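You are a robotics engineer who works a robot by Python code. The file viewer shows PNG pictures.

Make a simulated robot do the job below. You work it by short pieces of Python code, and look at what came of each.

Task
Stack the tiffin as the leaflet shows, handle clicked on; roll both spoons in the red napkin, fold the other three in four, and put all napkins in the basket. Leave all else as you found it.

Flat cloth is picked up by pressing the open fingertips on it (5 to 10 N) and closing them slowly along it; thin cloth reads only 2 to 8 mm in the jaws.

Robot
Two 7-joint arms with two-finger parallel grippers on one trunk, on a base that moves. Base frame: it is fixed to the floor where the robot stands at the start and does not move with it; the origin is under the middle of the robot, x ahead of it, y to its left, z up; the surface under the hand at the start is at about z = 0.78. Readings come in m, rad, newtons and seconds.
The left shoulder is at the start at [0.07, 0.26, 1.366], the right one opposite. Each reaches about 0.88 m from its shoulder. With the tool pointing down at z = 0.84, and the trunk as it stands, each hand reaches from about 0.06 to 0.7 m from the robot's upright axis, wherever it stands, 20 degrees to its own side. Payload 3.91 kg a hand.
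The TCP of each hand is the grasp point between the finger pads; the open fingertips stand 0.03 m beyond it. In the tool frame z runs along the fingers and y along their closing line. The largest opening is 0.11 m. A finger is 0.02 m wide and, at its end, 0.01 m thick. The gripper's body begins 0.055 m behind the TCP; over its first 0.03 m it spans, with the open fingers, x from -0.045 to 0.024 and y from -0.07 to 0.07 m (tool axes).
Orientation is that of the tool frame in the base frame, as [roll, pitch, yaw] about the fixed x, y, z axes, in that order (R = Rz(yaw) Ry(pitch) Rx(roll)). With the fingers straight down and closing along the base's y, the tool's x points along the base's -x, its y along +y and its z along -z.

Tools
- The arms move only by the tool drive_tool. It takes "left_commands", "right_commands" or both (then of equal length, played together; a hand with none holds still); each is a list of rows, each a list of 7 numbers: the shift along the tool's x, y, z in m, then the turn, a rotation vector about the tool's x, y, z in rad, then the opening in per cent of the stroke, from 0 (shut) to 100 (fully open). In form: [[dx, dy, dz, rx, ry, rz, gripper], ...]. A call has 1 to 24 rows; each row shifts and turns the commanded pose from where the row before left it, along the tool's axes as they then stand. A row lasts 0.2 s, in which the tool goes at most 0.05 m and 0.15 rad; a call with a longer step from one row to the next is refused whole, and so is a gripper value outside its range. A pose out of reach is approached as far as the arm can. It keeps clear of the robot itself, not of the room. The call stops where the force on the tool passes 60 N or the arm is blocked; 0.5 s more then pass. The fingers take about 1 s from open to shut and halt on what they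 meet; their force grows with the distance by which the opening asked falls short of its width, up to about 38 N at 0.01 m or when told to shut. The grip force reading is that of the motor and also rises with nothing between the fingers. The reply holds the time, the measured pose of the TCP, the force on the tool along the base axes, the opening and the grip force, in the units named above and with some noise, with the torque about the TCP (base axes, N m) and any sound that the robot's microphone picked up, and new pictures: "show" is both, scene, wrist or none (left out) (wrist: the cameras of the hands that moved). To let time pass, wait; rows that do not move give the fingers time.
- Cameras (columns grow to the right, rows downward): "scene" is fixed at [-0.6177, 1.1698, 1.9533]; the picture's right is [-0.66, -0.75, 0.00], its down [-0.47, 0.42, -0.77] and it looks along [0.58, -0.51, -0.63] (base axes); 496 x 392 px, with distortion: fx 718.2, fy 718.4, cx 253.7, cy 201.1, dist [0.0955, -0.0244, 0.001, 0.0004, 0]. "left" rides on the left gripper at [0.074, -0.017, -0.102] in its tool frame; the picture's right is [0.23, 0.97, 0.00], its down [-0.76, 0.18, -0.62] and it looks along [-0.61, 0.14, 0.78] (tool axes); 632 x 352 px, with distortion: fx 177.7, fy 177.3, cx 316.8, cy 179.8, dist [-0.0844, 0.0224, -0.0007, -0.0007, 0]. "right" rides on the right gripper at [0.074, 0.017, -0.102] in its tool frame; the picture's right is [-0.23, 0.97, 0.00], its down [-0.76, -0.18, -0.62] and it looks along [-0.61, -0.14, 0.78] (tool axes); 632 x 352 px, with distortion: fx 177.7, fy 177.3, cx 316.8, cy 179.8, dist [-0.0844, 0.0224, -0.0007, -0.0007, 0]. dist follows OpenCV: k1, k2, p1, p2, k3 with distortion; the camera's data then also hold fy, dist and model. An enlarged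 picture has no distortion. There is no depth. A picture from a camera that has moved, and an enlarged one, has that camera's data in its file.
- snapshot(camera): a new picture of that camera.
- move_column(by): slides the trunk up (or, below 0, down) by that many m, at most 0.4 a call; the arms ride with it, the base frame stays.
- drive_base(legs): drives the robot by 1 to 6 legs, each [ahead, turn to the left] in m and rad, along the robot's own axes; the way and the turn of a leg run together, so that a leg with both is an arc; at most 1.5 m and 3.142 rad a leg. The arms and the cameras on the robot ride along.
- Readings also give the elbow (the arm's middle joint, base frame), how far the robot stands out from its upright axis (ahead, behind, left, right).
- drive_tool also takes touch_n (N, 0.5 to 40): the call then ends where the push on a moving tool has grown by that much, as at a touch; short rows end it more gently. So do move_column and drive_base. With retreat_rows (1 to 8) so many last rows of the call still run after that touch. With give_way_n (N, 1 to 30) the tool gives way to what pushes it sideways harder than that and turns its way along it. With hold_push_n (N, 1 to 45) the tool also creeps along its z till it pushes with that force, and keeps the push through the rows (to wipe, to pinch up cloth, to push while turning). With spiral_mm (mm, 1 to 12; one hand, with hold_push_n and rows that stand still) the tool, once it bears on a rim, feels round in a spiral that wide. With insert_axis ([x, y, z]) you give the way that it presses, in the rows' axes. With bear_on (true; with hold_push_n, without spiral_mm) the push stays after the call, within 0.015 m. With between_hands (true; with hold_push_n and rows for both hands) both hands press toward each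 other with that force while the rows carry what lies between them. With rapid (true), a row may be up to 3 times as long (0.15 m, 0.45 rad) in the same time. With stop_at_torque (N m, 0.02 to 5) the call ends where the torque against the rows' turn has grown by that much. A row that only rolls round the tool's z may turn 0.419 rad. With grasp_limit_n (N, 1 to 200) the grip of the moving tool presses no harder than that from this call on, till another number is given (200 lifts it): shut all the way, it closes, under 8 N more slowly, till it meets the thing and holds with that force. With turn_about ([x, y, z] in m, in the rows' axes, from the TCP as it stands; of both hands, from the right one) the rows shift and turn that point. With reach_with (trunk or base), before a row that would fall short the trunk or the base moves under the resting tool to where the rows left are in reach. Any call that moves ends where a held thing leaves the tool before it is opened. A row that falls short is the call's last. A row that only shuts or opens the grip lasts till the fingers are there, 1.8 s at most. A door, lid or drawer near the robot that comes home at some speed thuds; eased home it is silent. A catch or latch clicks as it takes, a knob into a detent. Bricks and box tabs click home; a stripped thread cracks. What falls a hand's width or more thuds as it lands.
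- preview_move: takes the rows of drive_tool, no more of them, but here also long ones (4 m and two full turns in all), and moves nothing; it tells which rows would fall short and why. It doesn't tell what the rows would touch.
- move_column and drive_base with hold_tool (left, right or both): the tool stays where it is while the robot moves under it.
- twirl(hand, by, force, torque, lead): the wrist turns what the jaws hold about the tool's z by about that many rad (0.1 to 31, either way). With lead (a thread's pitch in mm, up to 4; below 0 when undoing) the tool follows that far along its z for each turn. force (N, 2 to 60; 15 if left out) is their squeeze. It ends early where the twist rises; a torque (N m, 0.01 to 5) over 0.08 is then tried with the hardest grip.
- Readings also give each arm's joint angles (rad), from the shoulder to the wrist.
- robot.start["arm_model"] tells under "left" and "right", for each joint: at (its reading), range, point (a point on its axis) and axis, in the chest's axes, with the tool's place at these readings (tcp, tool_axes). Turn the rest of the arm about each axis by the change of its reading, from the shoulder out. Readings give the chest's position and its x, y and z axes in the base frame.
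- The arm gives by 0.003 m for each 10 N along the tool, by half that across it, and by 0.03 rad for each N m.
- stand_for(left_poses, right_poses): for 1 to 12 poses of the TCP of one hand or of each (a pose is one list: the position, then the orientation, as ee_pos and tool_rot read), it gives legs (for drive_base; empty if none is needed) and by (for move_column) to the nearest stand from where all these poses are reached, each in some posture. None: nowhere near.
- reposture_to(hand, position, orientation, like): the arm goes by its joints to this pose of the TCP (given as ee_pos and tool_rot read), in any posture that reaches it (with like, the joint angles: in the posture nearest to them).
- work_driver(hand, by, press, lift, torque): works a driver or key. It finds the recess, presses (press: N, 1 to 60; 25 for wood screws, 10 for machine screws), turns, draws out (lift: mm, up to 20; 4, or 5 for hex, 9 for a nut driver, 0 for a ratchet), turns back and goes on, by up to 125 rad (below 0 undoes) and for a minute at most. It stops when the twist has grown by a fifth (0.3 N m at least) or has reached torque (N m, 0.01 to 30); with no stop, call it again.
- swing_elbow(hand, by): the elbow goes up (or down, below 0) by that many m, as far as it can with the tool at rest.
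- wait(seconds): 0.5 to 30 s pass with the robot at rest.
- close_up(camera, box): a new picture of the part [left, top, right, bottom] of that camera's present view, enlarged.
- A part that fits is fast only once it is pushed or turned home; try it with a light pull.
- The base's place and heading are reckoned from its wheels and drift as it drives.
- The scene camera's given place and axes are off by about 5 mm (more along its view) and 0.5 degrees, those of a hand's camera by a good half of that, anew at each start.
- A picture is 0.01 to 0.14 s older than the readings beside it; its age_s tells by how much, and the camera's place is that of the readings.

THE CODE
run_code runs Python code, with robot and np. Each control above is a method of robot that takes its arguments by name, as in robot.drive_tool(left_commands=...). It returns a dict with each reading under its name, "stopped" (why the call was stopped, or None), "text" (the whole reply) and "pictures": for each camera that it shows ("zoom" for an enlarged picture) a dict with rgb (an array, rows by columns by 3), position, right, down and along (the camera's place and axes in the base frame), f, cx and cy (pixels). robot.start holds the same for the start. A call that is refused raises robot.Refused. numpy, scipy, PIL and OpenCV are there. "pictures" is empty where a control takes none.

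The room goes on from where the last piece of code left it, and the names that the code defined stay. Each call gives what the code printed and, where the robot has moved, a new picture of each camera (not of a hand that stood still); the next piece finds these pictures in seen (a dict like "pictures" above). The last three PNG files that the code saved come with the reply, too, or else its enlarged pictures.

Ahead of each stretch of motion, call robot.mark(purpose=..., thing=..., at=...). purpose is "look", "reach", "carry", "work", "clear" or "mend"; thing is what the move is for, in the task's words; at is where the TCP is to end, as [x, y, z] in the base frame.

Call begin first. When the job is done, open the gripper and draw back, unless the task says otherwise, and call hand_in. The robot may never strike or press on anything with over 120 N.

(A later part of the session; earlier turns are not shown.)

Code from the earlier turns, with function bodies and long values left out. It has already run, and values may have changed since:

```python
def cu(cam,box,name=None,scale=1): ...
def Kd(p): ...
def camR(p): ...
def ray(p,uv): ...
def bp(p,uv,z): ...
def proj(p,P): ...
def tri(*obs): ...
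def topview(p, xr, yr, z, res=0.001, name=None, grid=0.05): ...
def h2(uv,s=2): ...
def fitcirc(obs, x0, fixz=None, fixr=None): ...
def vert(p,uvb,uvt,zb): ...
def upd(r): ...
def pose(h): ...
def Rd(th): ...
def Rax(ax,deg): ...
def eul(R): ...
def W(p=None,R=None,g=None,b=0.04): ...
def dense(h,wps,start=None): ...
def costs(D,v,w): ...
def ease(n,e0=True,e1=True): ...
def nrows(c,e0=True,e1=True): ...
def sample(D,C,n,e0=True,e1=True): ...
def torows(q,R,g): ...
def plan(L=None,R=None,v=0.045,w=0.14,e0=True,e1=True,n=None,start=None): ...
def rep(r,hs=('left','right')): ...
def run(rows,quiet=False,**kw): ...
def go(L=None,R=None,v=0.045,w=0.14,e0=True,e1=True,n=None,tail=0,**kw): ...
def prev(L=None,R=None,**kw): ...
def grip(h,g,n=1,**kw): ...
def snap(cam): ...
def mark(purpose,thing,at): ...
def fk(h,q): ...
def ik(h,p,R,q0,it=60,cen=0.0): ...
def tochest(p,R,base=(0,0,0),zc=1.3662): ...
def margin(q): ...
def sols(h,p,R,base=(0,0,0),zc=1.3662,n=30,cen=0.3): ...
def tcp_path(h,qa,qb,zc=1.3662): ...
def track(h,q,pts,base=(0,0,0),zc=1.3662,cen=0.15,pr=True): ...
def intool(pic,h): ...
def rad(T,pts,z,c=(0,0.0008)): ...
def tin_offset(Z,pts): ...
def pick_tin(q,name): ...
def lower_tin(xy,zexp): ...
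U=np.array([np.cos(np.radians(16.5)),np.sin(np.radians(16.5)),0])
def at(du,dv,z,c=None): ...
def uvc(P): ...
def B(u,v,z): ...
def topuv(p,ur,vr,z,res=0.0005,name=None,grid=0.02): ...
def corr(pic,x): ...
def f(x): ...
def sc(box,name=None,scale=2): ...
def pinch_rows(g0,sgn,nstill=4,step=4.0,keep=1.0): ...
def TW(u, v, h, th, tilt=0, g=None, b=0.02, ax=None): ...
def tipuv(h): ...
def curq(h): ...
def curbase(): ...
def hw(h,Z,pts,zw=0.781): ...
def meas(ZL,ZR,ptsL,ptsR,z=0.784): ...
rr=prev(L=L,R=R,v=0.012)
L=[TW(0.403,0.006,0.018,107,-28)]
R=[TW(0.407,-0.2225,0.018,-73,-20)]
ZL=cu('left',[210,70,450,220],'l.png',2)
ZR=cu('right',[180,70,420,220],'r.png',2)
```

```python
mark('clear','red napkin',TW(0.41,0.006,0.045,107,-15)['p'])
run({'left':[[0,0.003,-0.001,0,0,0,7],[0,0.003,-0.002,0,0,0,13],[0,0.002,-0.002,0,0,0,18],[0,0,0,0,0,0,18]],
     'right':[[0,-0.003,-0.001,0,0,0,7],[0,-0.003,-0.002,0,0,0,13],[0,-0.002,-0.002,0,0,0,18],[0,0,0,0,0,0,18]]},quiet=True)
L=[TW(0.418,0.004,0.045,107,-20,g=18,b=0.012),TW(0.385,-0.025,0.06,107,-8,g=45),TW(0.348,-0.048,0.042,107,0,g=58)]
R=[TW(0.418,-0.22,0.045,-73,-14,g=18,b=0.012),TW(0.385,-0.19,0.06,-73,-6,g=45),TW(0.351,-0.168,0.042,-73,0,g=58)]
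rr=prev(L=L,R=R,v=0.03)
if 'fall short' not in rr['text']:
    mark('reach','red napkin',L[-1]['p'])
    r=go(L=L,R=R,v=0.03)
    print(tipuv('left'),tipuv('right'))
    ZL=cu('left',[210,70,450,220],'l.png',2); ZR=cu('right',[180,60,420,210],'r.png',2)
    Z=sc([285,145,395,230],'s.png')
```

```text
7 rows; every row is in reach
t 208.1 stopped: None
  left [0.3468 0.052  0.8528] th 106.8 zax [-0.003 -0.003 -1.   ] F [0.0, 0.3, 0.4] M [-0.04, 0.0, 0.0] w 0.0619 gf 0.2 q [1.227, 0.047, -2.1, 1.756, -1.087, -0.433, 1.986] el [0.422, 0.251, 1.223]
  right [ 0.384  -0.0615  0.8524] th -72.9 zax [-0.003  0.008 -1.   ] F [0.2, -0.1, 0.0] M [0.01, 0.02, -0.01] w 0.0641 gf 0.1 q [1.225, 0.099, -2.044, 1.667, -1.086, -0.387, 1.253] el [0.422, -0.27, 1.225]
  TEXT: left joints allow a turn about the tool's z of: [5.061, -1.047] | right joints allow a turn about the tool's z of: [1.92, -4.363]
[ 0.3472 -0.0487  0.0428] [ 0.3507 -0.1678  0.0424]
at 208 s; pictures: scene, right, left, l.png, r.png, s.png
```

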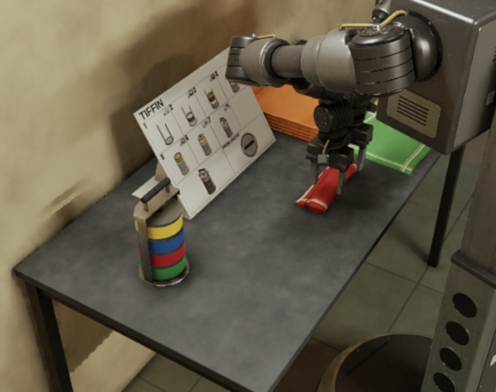

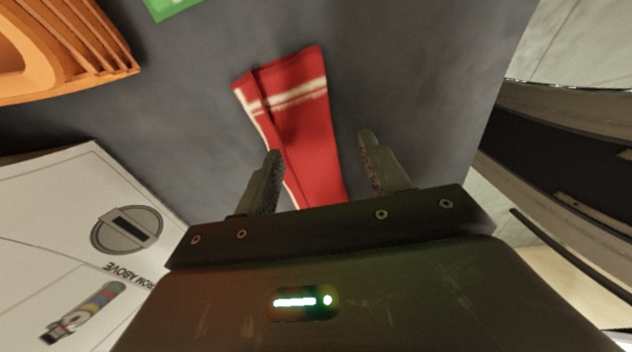

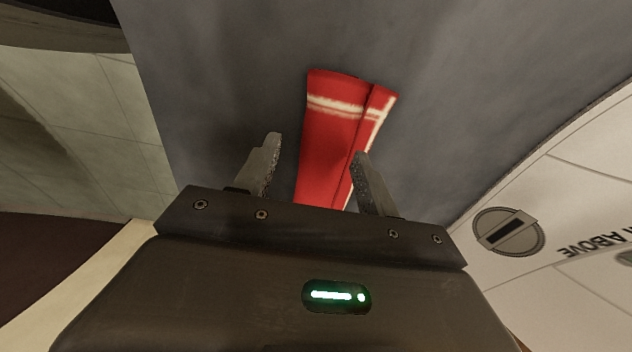

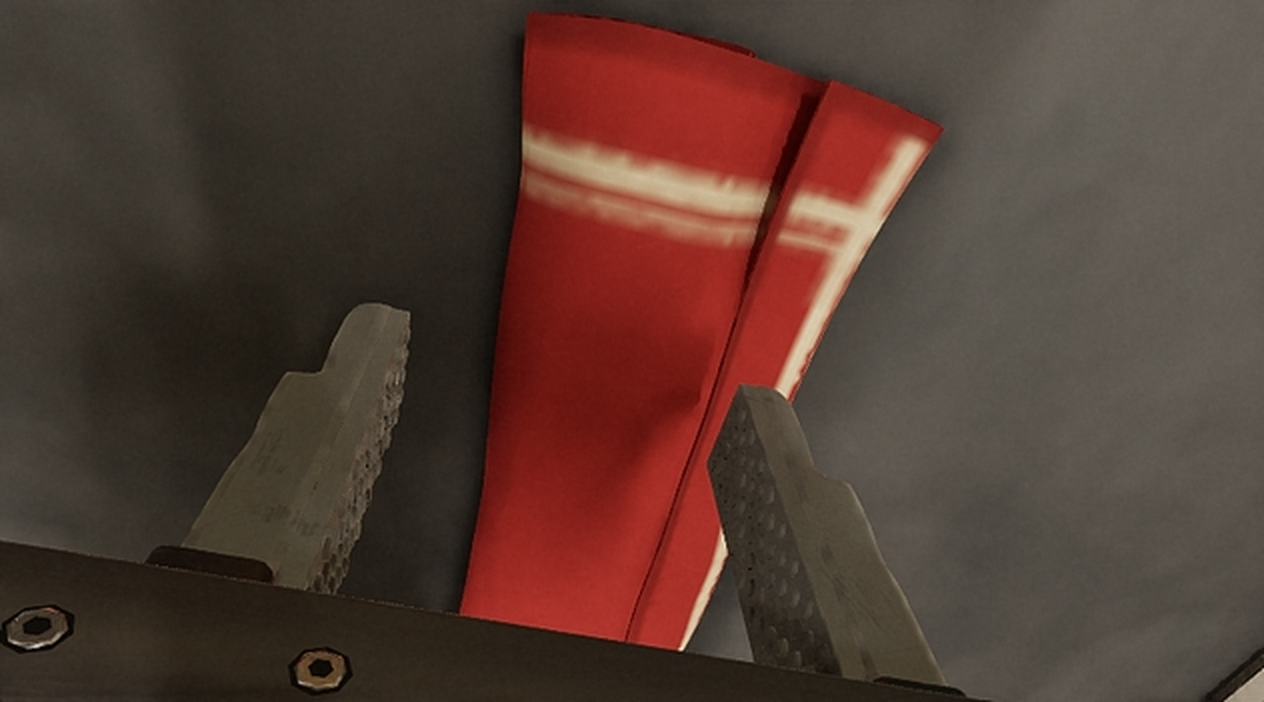

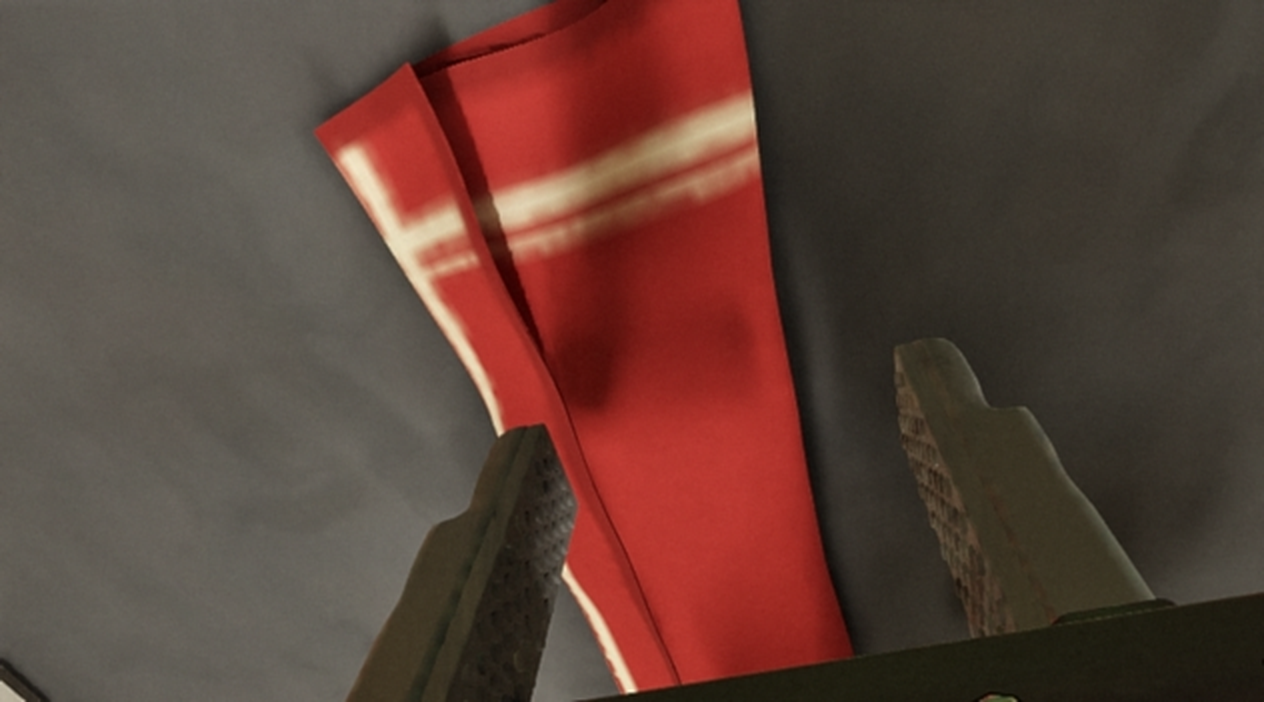

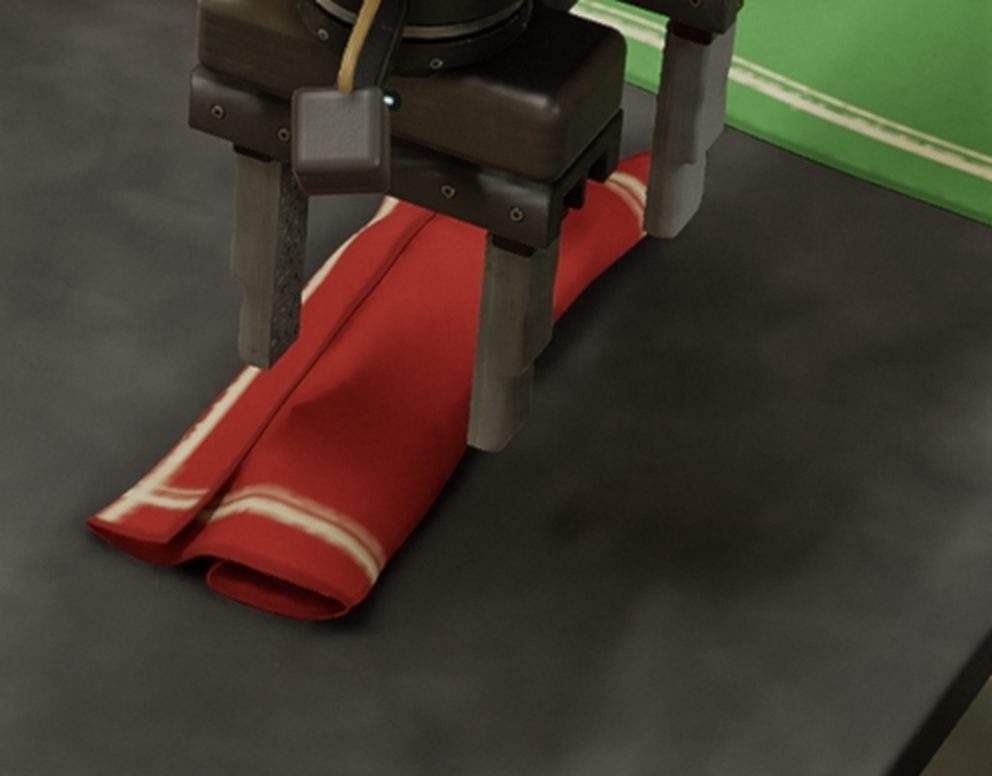

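```python
for z in (0.785,0.795):
    print(z)
    print('near',hw('left',ZL,[(527,20),(515,230),(487,440),(463,610)],z).round(4).tolist())
    print('hem',hw('left',ZL,[(832,82),(780,195),(735,320),(695,440),(628,635)],z).round(4).tolist())
    print('apex',hw('left',ZL,[(942,128),(850,275),(795,395),(685,645)],z).round(4).tolist())
    print('farfold',hw('left',ZL,[(755,52)],z).round(4).tolist())
    print('R near',hw('right',ZR,[(742,20),(770,260),(810,480),(850,650)],z).round(4).tolist())
    print('R hem',hw('right',ZR,[(410,65),(470,210),(545,355),(600,495),(678,680)],z).round(4).tolist())
    print('R apex',hw('right',ZR,[(315,132),(410,275),(495,425),(565,580),(620,690)],z).round(4).tolist())
    print('S near',uvc(bp(Z,h2([(365,595),(465,455),(560,315),(640,238)]),z)).round(4).tolist())
    print('S hem',uvc(bp(Z,h2([(170,542),(230,478),(290,380),(360,298),(430,215)]),z)).round(4).tolist())
    print('S apex',uvc(bp(Z,h2([(87,522),(160,460),(245,370),(305,290),(385,200)]),z)).round(4).tolist())
```

```text
0.785
near [[0.3263, 0.005, 0.785], [0.3316, -0.0331, 0.785], [0.3349, -0.0873, 0.785], [0.3383, -0.1501, 0.785]]
hem [[0.3853, 0.0088, 0.785], [0.3839, -0.013, 0.785], [0.3849, -0.0413, 0.785], [0.3869, -0.0746, 0.785], [0.3906, -0.1487, 0.785]]
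apex [[0.41, 0.0065, 0.785], [0.4058, -0.0253, 0.785], [0.4064, -0.0563, 0.785], [0.4096, -0.1488, 0.785]]
farfold [[0.369, 0.01, 0.785]]
R near [[0.3351, -0.2285, 0.785], [0.3374, -0.1862, 0.785], [0.3369, -0.1296, 0.785], [0.3336, -0.0658, 0.785]]
R hem [[0.3959, -0.235, 0.785], [0.3954, -0.2093, 0.785], [0.3913, -0.1764, 0.785], [0.3908, -0.1368, 0.785], [0.3882, -0.0641, 0.785]]
R apex [[0.4187, -0.2289, 0.785], [0.4133, -0.1998, 0.785], [0.4095, -0.162, 0.785], [0.4094, -0.1113, 0.785], [0.4075, -0.0636, 0.785]]
S near [[0.3268, -0.0025, 0.785], [0.3316, -0.0749, 0.785], [0.338, -0.1507, 0.785], [0.3346, -0.1986, 0.785]]
S hem [[0.385, 0.0061, 0.785], [0.3844, -0.029, 0.785], [0.3915, -0.0794, 0.785], [0.3925, -0.1262, 0.785], [0.3939, -0.1751, 0.785]]
S apex [[0.4095, 0.0108, 0.785], [0.4056, -0.0255, 0.785], [0.405, -0.0766, 0.785], [0.4084, -0.121, 0.785], [0.4091, -0.1747, 0.785]]
0.795
near [[0.3265, 0.0061, 0.795], [0.3315, -0.0297, 0.795], [0.3346, -0.0807, 0.795], [0.3379, -0.1398, 0.795]]
hem [[0.382, 0.0097, 0.795], [0.3808, -0.0108, 0.795], [0.3817, -0.0374, 0.795], [0.3835, -0.0688, 0.795], [0.3871, -0.1385, 0.795]]
apex [[0.4053, 0.0075, 0.795], [0.4014, -0.0224, 0.795], [0.4019, -0.0516, 0.795], [0.4049, -0.1386, 0.795]]
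farfold [[0.3668, 0.0109, 0.795]]
R near [[0.3353, -0.2292, 0.795], [0.3374, -0.1895, 0.795], [0.3369, -0.1363, 0.795], [0.3338, -0.0762, 0.795]]
R hem [[0.3924, -0.2354, 0.795], [0.3919, -0.2112, 0.795], [0.3881, -0.1802, 0.795], [0.3877, -0.1431, 0.795], [0.3852, -0.0747, 0.795]]
R apex [[0.4139, -0.2296, 0.795], [0.4088, -0.2023, 0.795], [0.4052, -0.1667, 0.795], [0.4051, -0.119, 0.795], [0.4034, -0.0742, 0.795]]
S near [[0.3218, 0.0087, 0.795], [0.3266, -0.0632, 0.795], [0.3329, -0.1382, 0.795], [0.3295, -0.1858, 0.795]]
S hem [[0.3795, 0.0172, 0.795], [0.3789, -0.0176, 0.795], [0.3859, -0.0676, 0.795], [0.387, -0.114, 0.795], [0.3883, -0.1625, 0.795]]
S apex [[0.4038, 0.0218, 0.795], [0.3999, -0.0142, 0.795], [0.3993, -0.0648, 0.795], [0.4027, -0.1088, 0.795], [0.4034, -0.1621, 0.795]]
at 208 s; pictures: none, as the robot has not moved
```

```python
L=[TW(0.351,-0.05,0.028,107,0,g=49,b=0.005),TW(0.351,-0.05,0.0038,107,0,g=49)]
R=[TW(0.357,-0.168,0.03,-73,0,g=49,b=0.005),TW(0.357,-0.168,0.0038,-73,0,g=49)]
mark('reach','red napkin',L[-1]['p'])
r=go(L=L,R=R,v=0.012,touch_n=4)
print(tipuv('left'),tipuv('right'))
ZL=cu('left',[210,70,450,220],'l.png',2); ZR=cu('right',[180,60,420,210],'r.png',2)
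Z=sc([285,145,395,230],'s.png')
```

```text
t 210.5 stopped: None
  left [0.3507 0.0526 0.8132] th 106.8 zax [ 0.003  0.003 -1.   ] F [0.2, 0.4, 0.3] M [-0.04, 0.0, 0.0] w 0.054 gf 0.1 q [1.164, 0.031, -2.149, 1.627, -1.004, -0.442, 1.883] el [0.411, 0.246, 1.2]
  right [ 0.3906 -0.06    0.814 ] th -72.9 zax [-0.    -0.004 -1.   ] F [0.6, -0.4, 1.2] M [0.06, 0.0, -0.02] w 0.0544 gf 0.1 q [1.171, 0.066, -2.096, 1.525, -1.007, -0.375, 1.159] el [0.413, -0.258, 1.204]
  TEXT: left joints allow a turn about the tool's z of: [5.061, -1.222] | right joints allow a turn about the tool's z of: [2.094, -4.363]
[ 0.3513 -0.0491  0.0032] [ 0.3574 -0.1686  0.004 ]
at 210 s; pictures: scene, right, left, l.png, r.png, s.png
```

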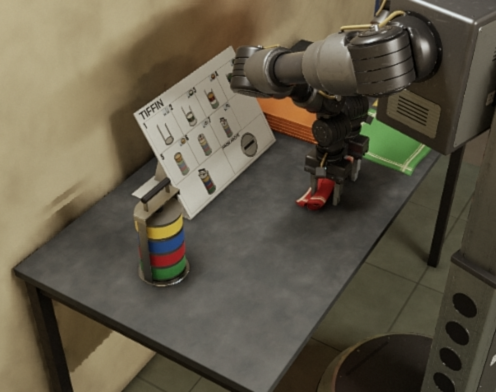

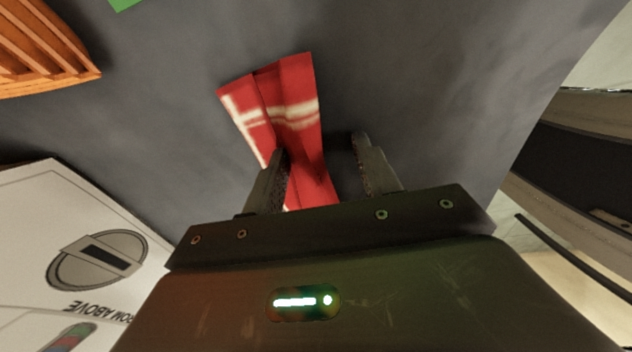

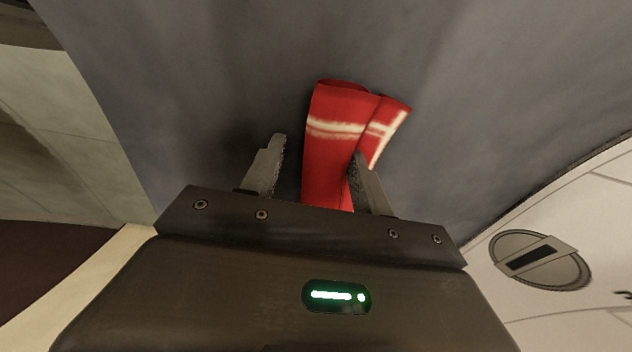

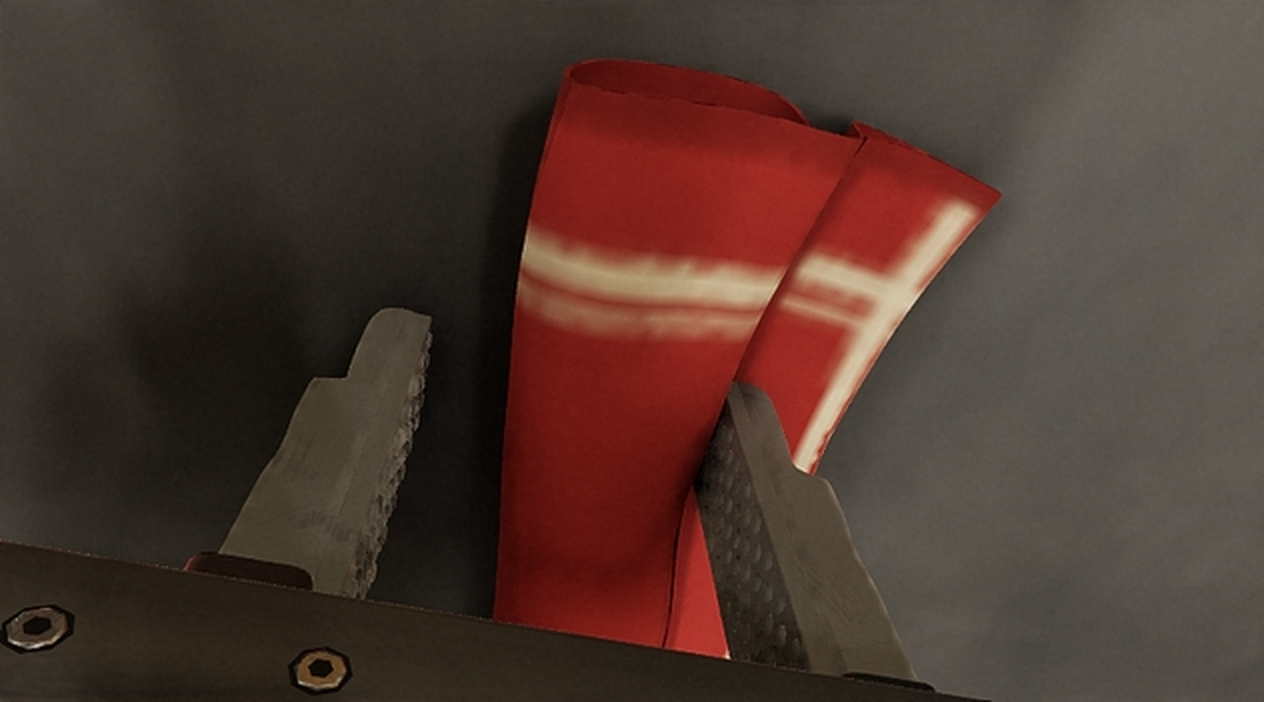

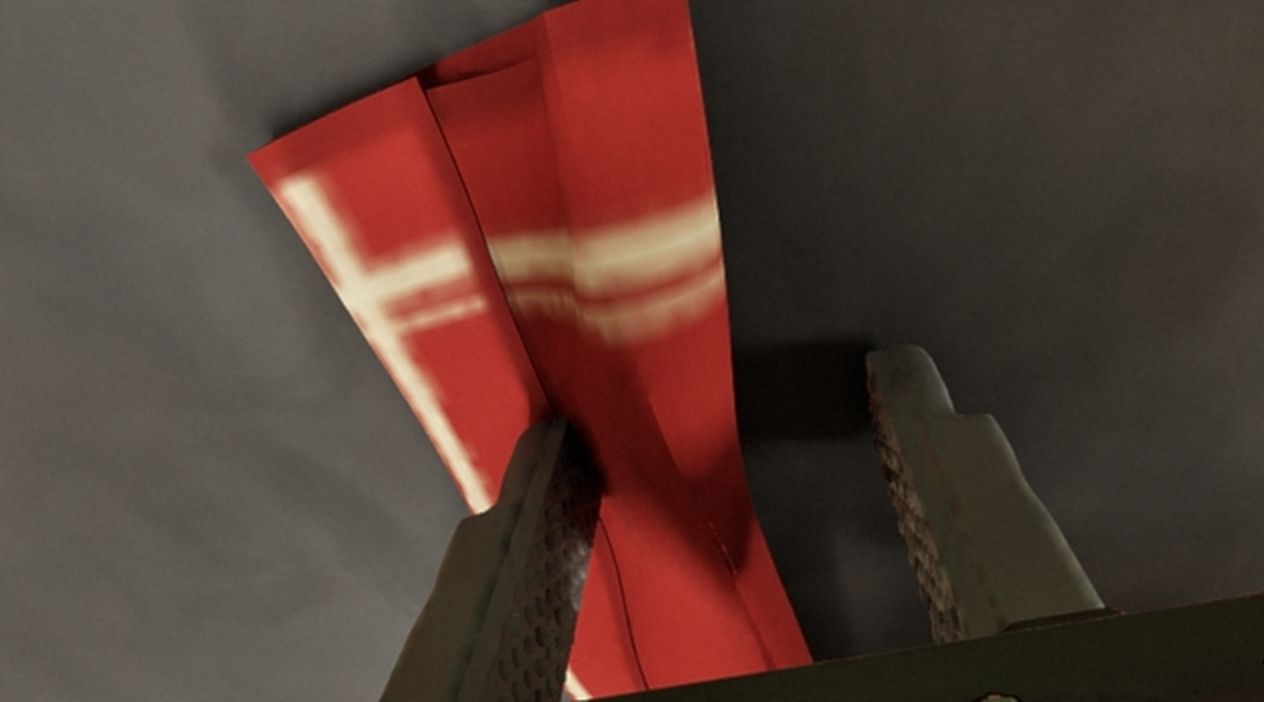

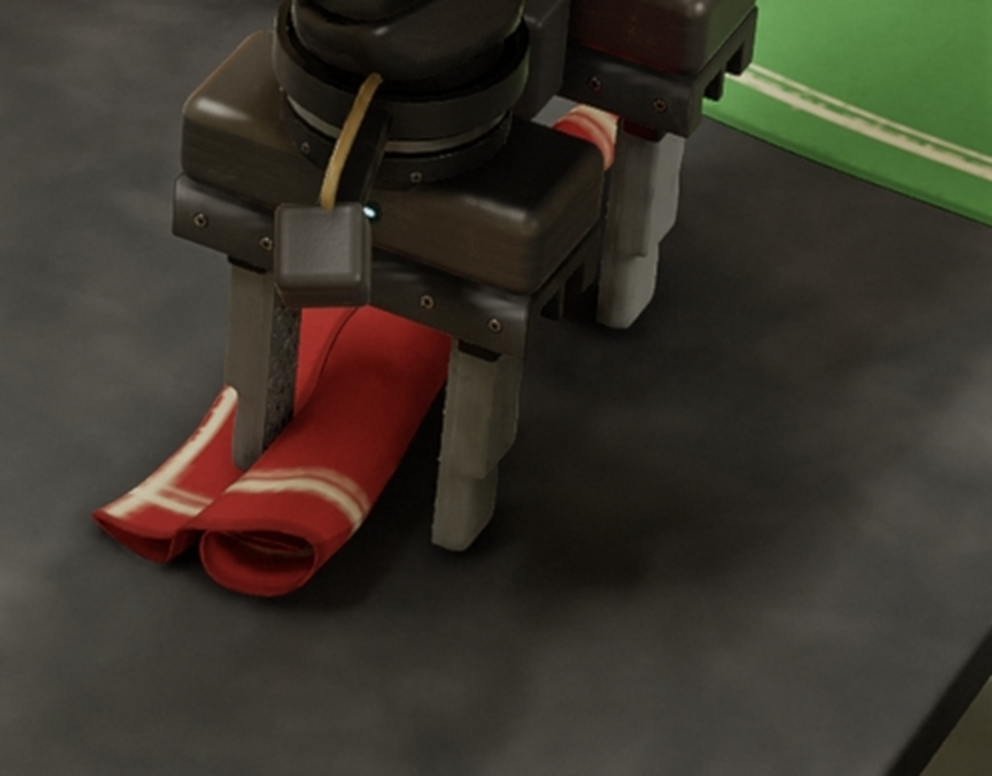

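```python
def closerows(g0,g1,sgn,step=5):
    rows=[];g=g0
    while g>g1:
        g2=max(g-step,g1); rows.append([0,sgn*(g-g2)*0.00055,0,0,0,0,g2]); g=g2
    return rows
mark('work','red napkin',pose('left')[0]+0.011*U)
rl=closerows(49,29,+1)+[[0,0,0,0,0,0,20],[0,0,0,0,0,0,10],[0,0,0,0,0,0,0]]
rr_=closerows(49,29,-1)+[[0,0,0,0,0,0,20],[0,0,0,0,0,0,10],[0,0,0,0,0,0,0]]
r=run({'left':rl,'right':rr_},grasp_limit_n=6)
print(tipuv('left'),tipuv('right'))
ZL=cu('left',[210,70,450,220],'l.png',2); ZR=cu('right',[180,60,420,210],'r.png',2)
Z=sc([285,145,395,230],'s.png')
```

```text
t 213.5 stopped: None
  left [0.3619 0.0564 0.8137] th 107.4 zax [ 0.006  0.004 -1.   ] F [1.3, 0.6, 1.4] M [-0.03, -0.1, 0.12] w 0.0212 gf 5.8 q [1.171, 0.044, -2.142, 1.607, -0.997, -0.426, 1.861] el [0.413, 0.251, 1.203]
  right [ 0.4009 -0.0564  0.8152] th -72.9 zax [ 0.006 -0.    -1.   ] F [0.0, -0.6, 5.8] M [0.09, -0.14, 0.03] w 0.0227 gf 4.5 q [1.176, 0.059, -2.089, 1.494, -1.002, -0.36, 1.138] el [0.414, -0.256, 1.206]
  TEXT: left joints allow a turn about the tool's z of: [5.061, -1.396] | right joints allow a turn about the tool's z of: [2.094, -4.363]
[ 0.3632 -0.0486  0.0037] [ 0.3685 -0.168   0.0052]
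at 214 s; pictures: scene, right, left, l.png, r.png, s.png
```

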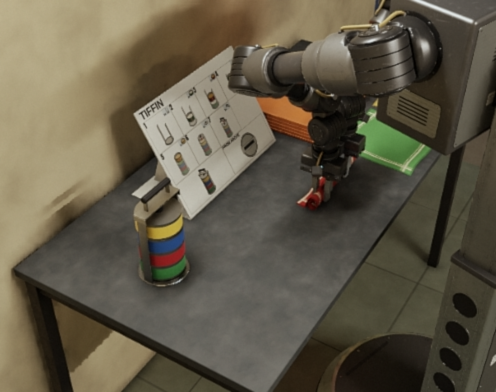

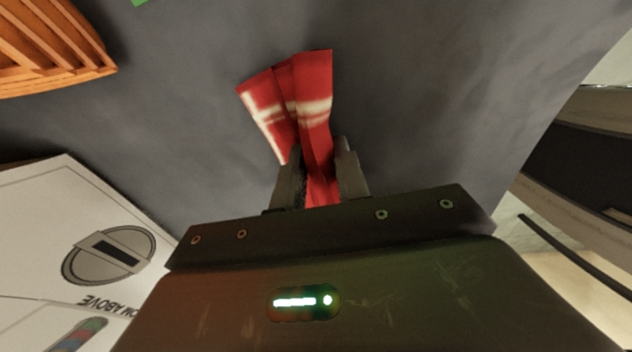

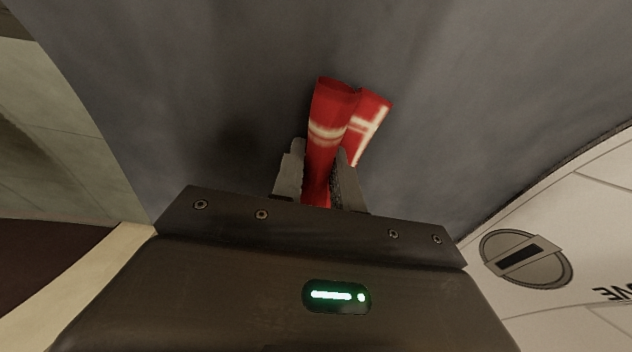

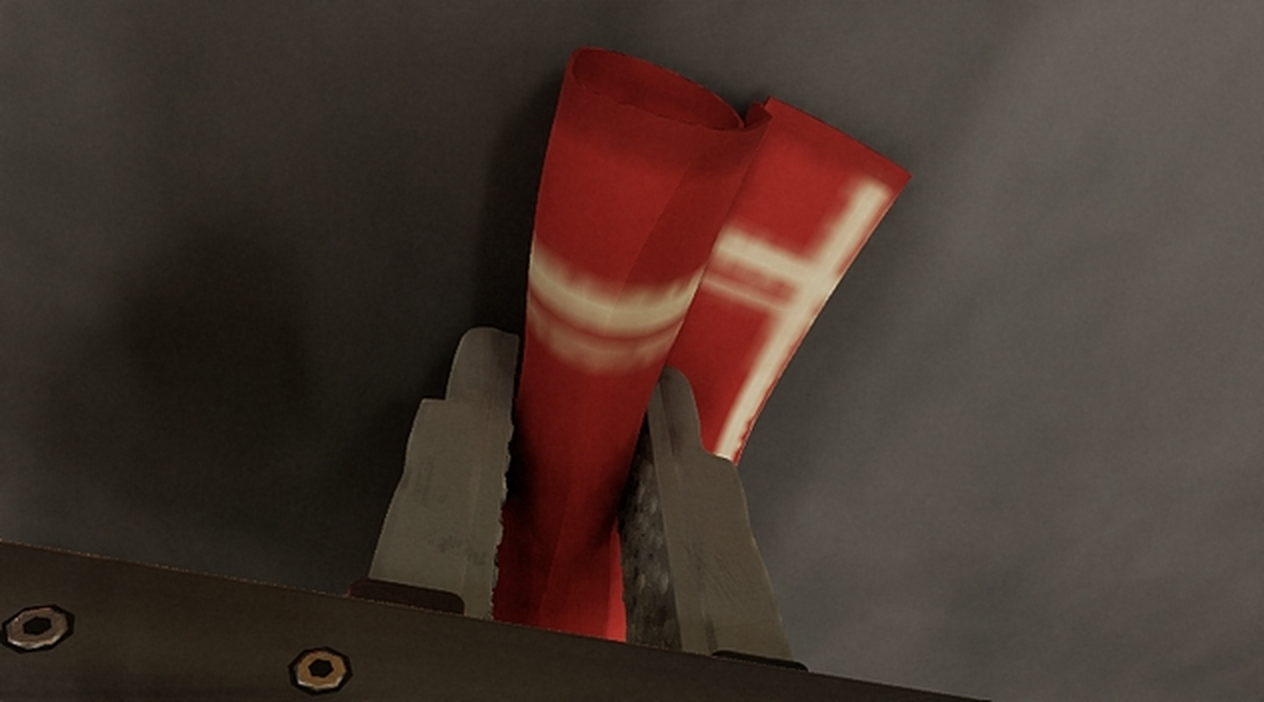

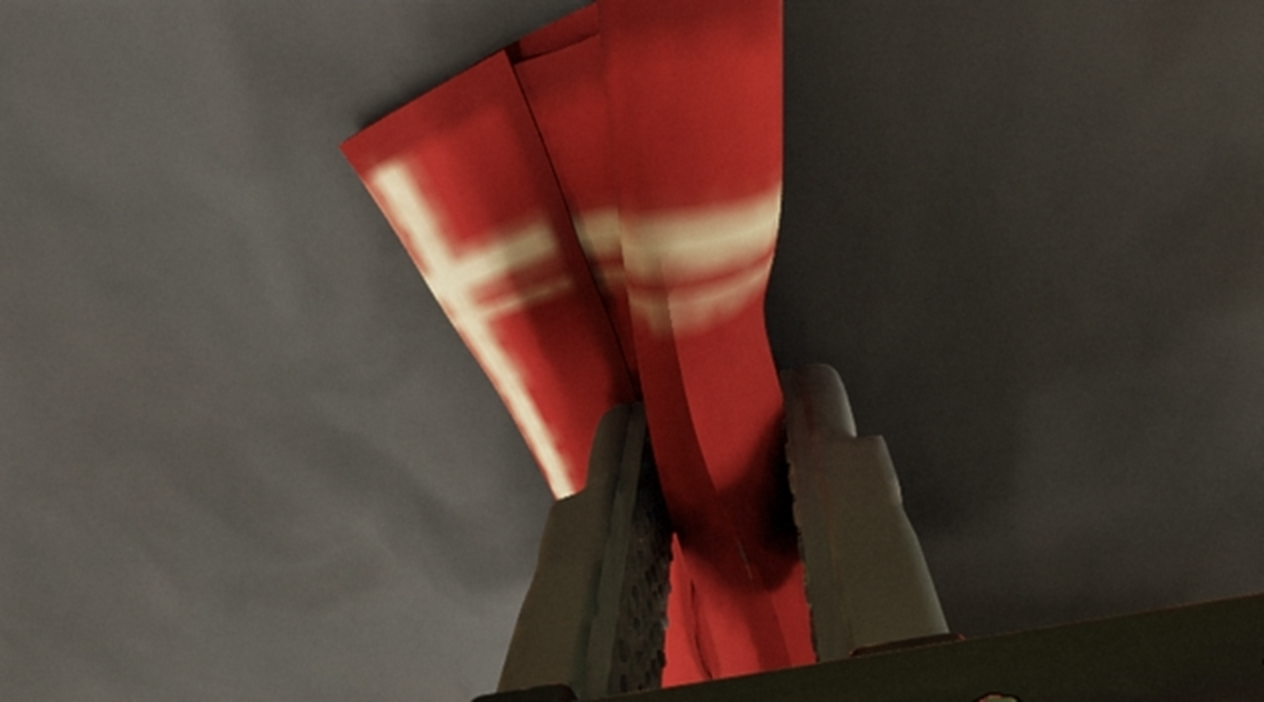

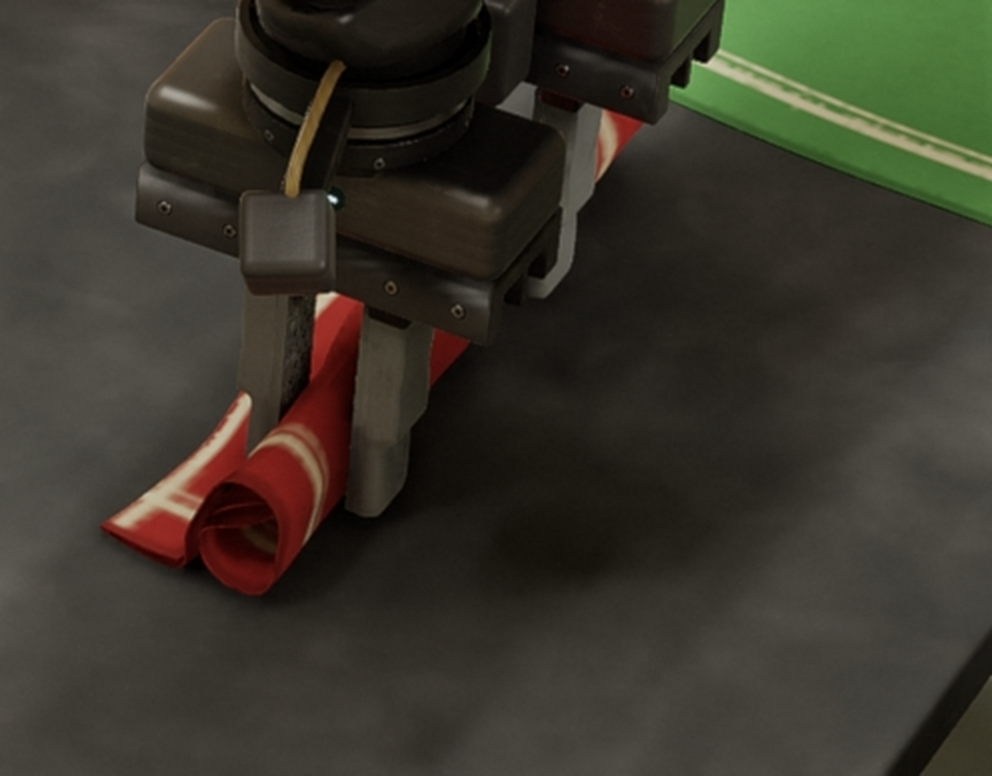

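```python
tl=tipuv('left'); tr=tipuv('right')
L=[TW(tl[0],tl[1],0.075,107.4)]; R=[TW(tr[0],tr[1],0.0765,-72.9)]
mark('work','red napkin',L[-1]['p'])
r=go(L=L,R=R,v=0.018)
print(tipuv('left'),tipuv('right'))
ZL=cu('left',[210,70,450,220],'l.png',2); ZR=cu('right',[180,60,420,210],'r.png',2)
Z=sc([275,135,385,220],'s.png')
```

```text
t 215.0 stopped: stopped in row 5 (right hand): the held thing left the tool; the commanded pose is now the measured one
  left [0.3622 0.056  0.8772] th 107.2 zax [-0.     0.002 -1.   ] F [-0.2, 0.4, 0.2] M [-0.04, -0.03, 0.0] w 0.004 gf 0.4 q [1.288, 0.061, -2.079, 1.791, -1.115, -0.386, 2.016] el [0.43, 0.256, 1.246]
  right [ 0.4018 -0.0565  0.8777] th -72.8 zax [-0.003 -0.01  -1.   ] F [0.1, -0.3, 0.1] M [0.04, 0.02, -0.02] w 0.0 gf 0.1 q [1.292, 0.077, -2.032, 1.667, -1.124, -0.318, 1.283] el [0.431, -0.262, 1.248]
  TEXT: left joints allow a turn about the tool's z of: [5.236, -1.047] | right joints allow a turn about the tool's z of: [1.745, -4.538] | stopped in row 5 (right hand): the held thing left the tool; the commanded pose is now the measured one
[ 0.3632 -0.0491  0.0672] [ 0.369  -0.1686  0.0677]
at 215 s; pictures: scene, right, left, l.png, r.png, s.png
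```

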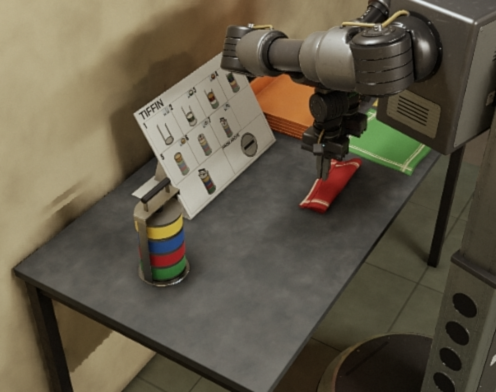

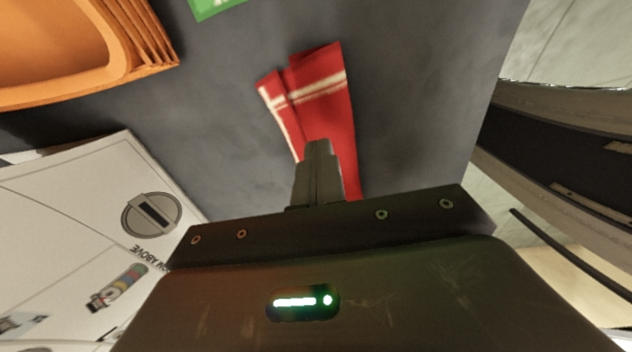

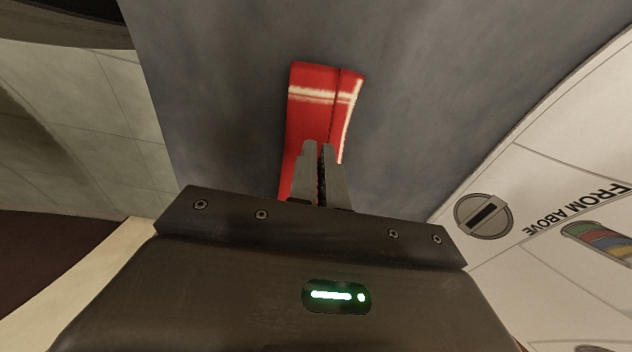

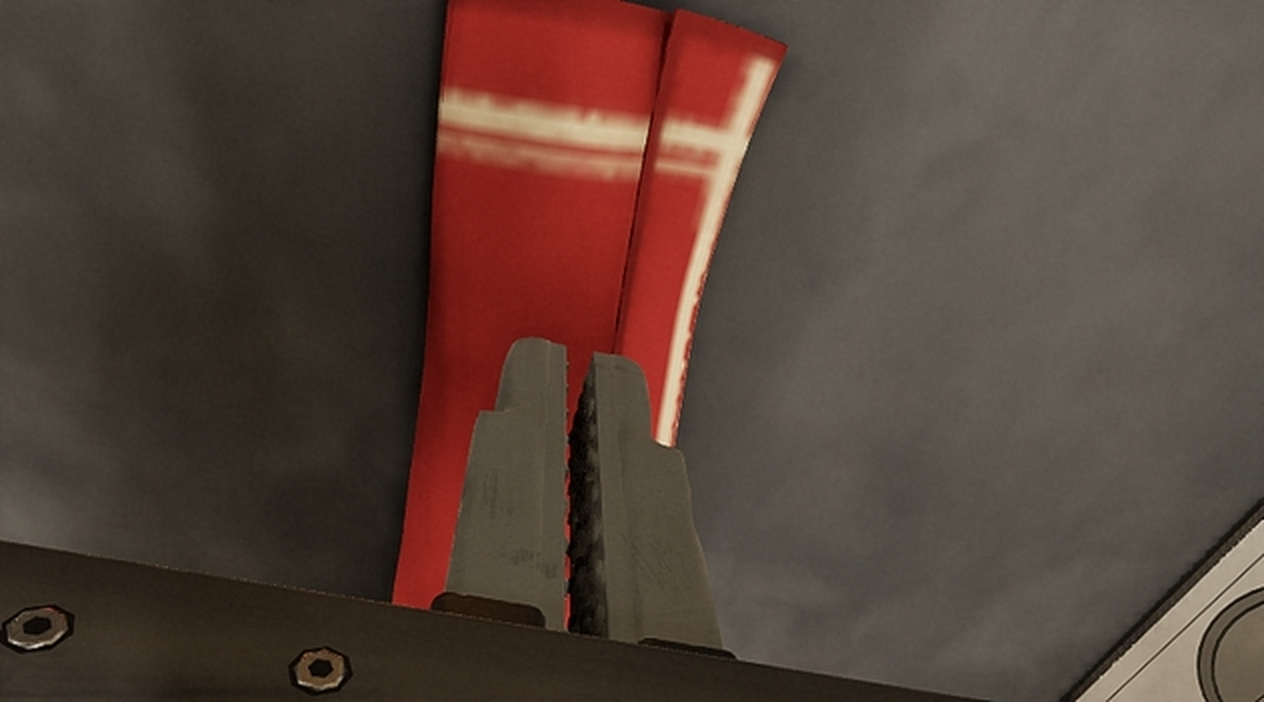

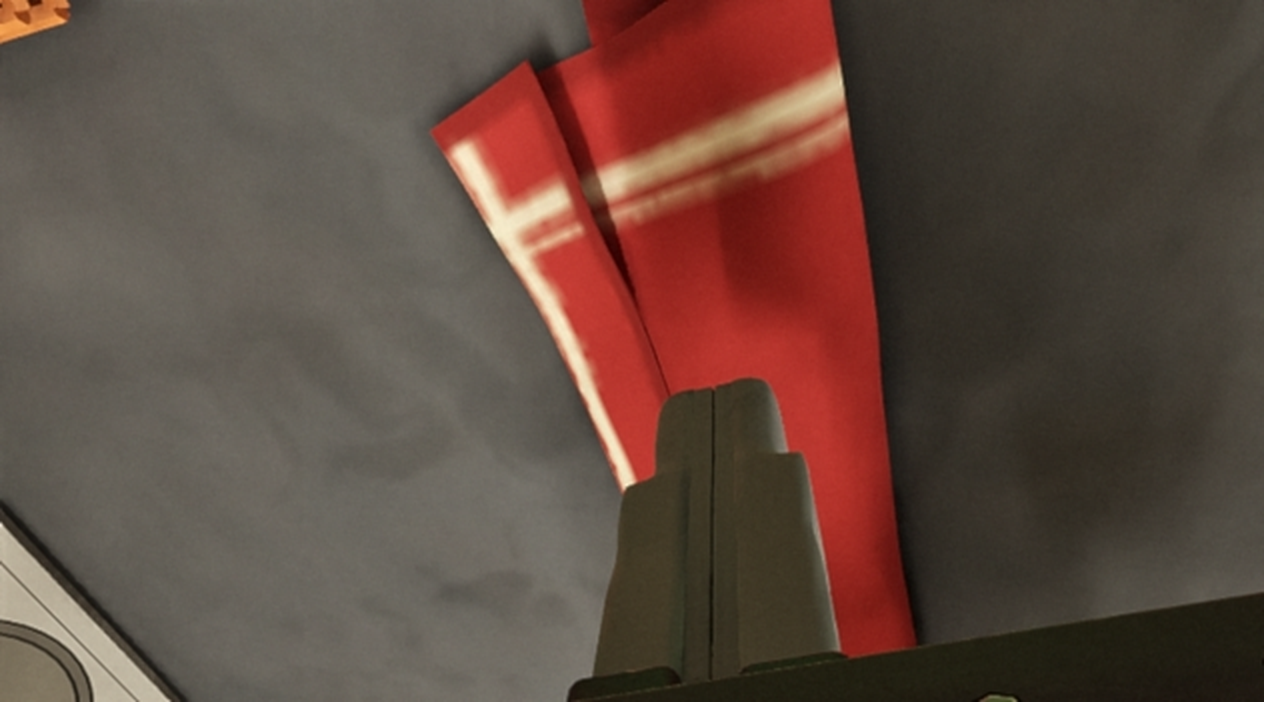

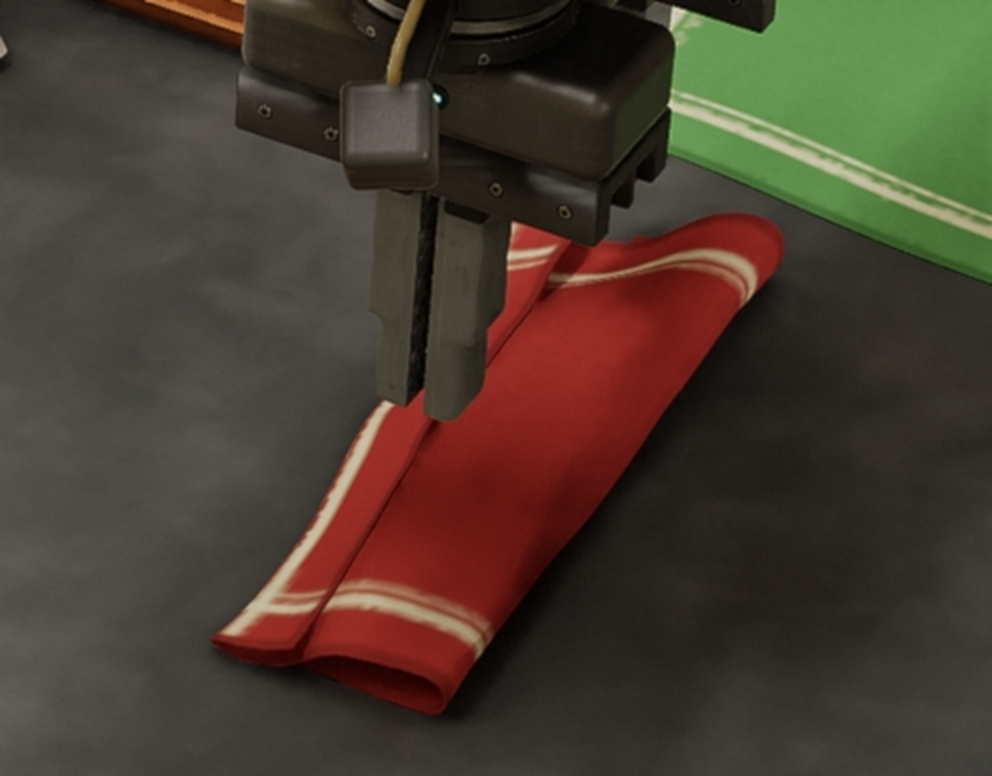

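```python
print(r['text'][-300:])
ZL=cu('left',[230,45,430,215],'l.png',2); ZR=cu('right',[210,25,430,205],'r.png',2)
Z2=sc([292,190,336,224],'s.png')
```

```text
bot x, y, heading: [-0.0002, 0.002, -0.003]
stands out: [0.5, 0.28, 0.33, 0.33]
chest position: [0.0002, -0.0, 1.3658]
chest axes: [[1.0, 0.0, -0.0002], [0.0, 1.0, 0.0001], [0.0002, -0.0001, 1.0]]
stopped in row 5 (right hand): the held thing left the tool; the commanded pose is now the measured one
at 215 s; pictures: l.png, r.png, s.png
```

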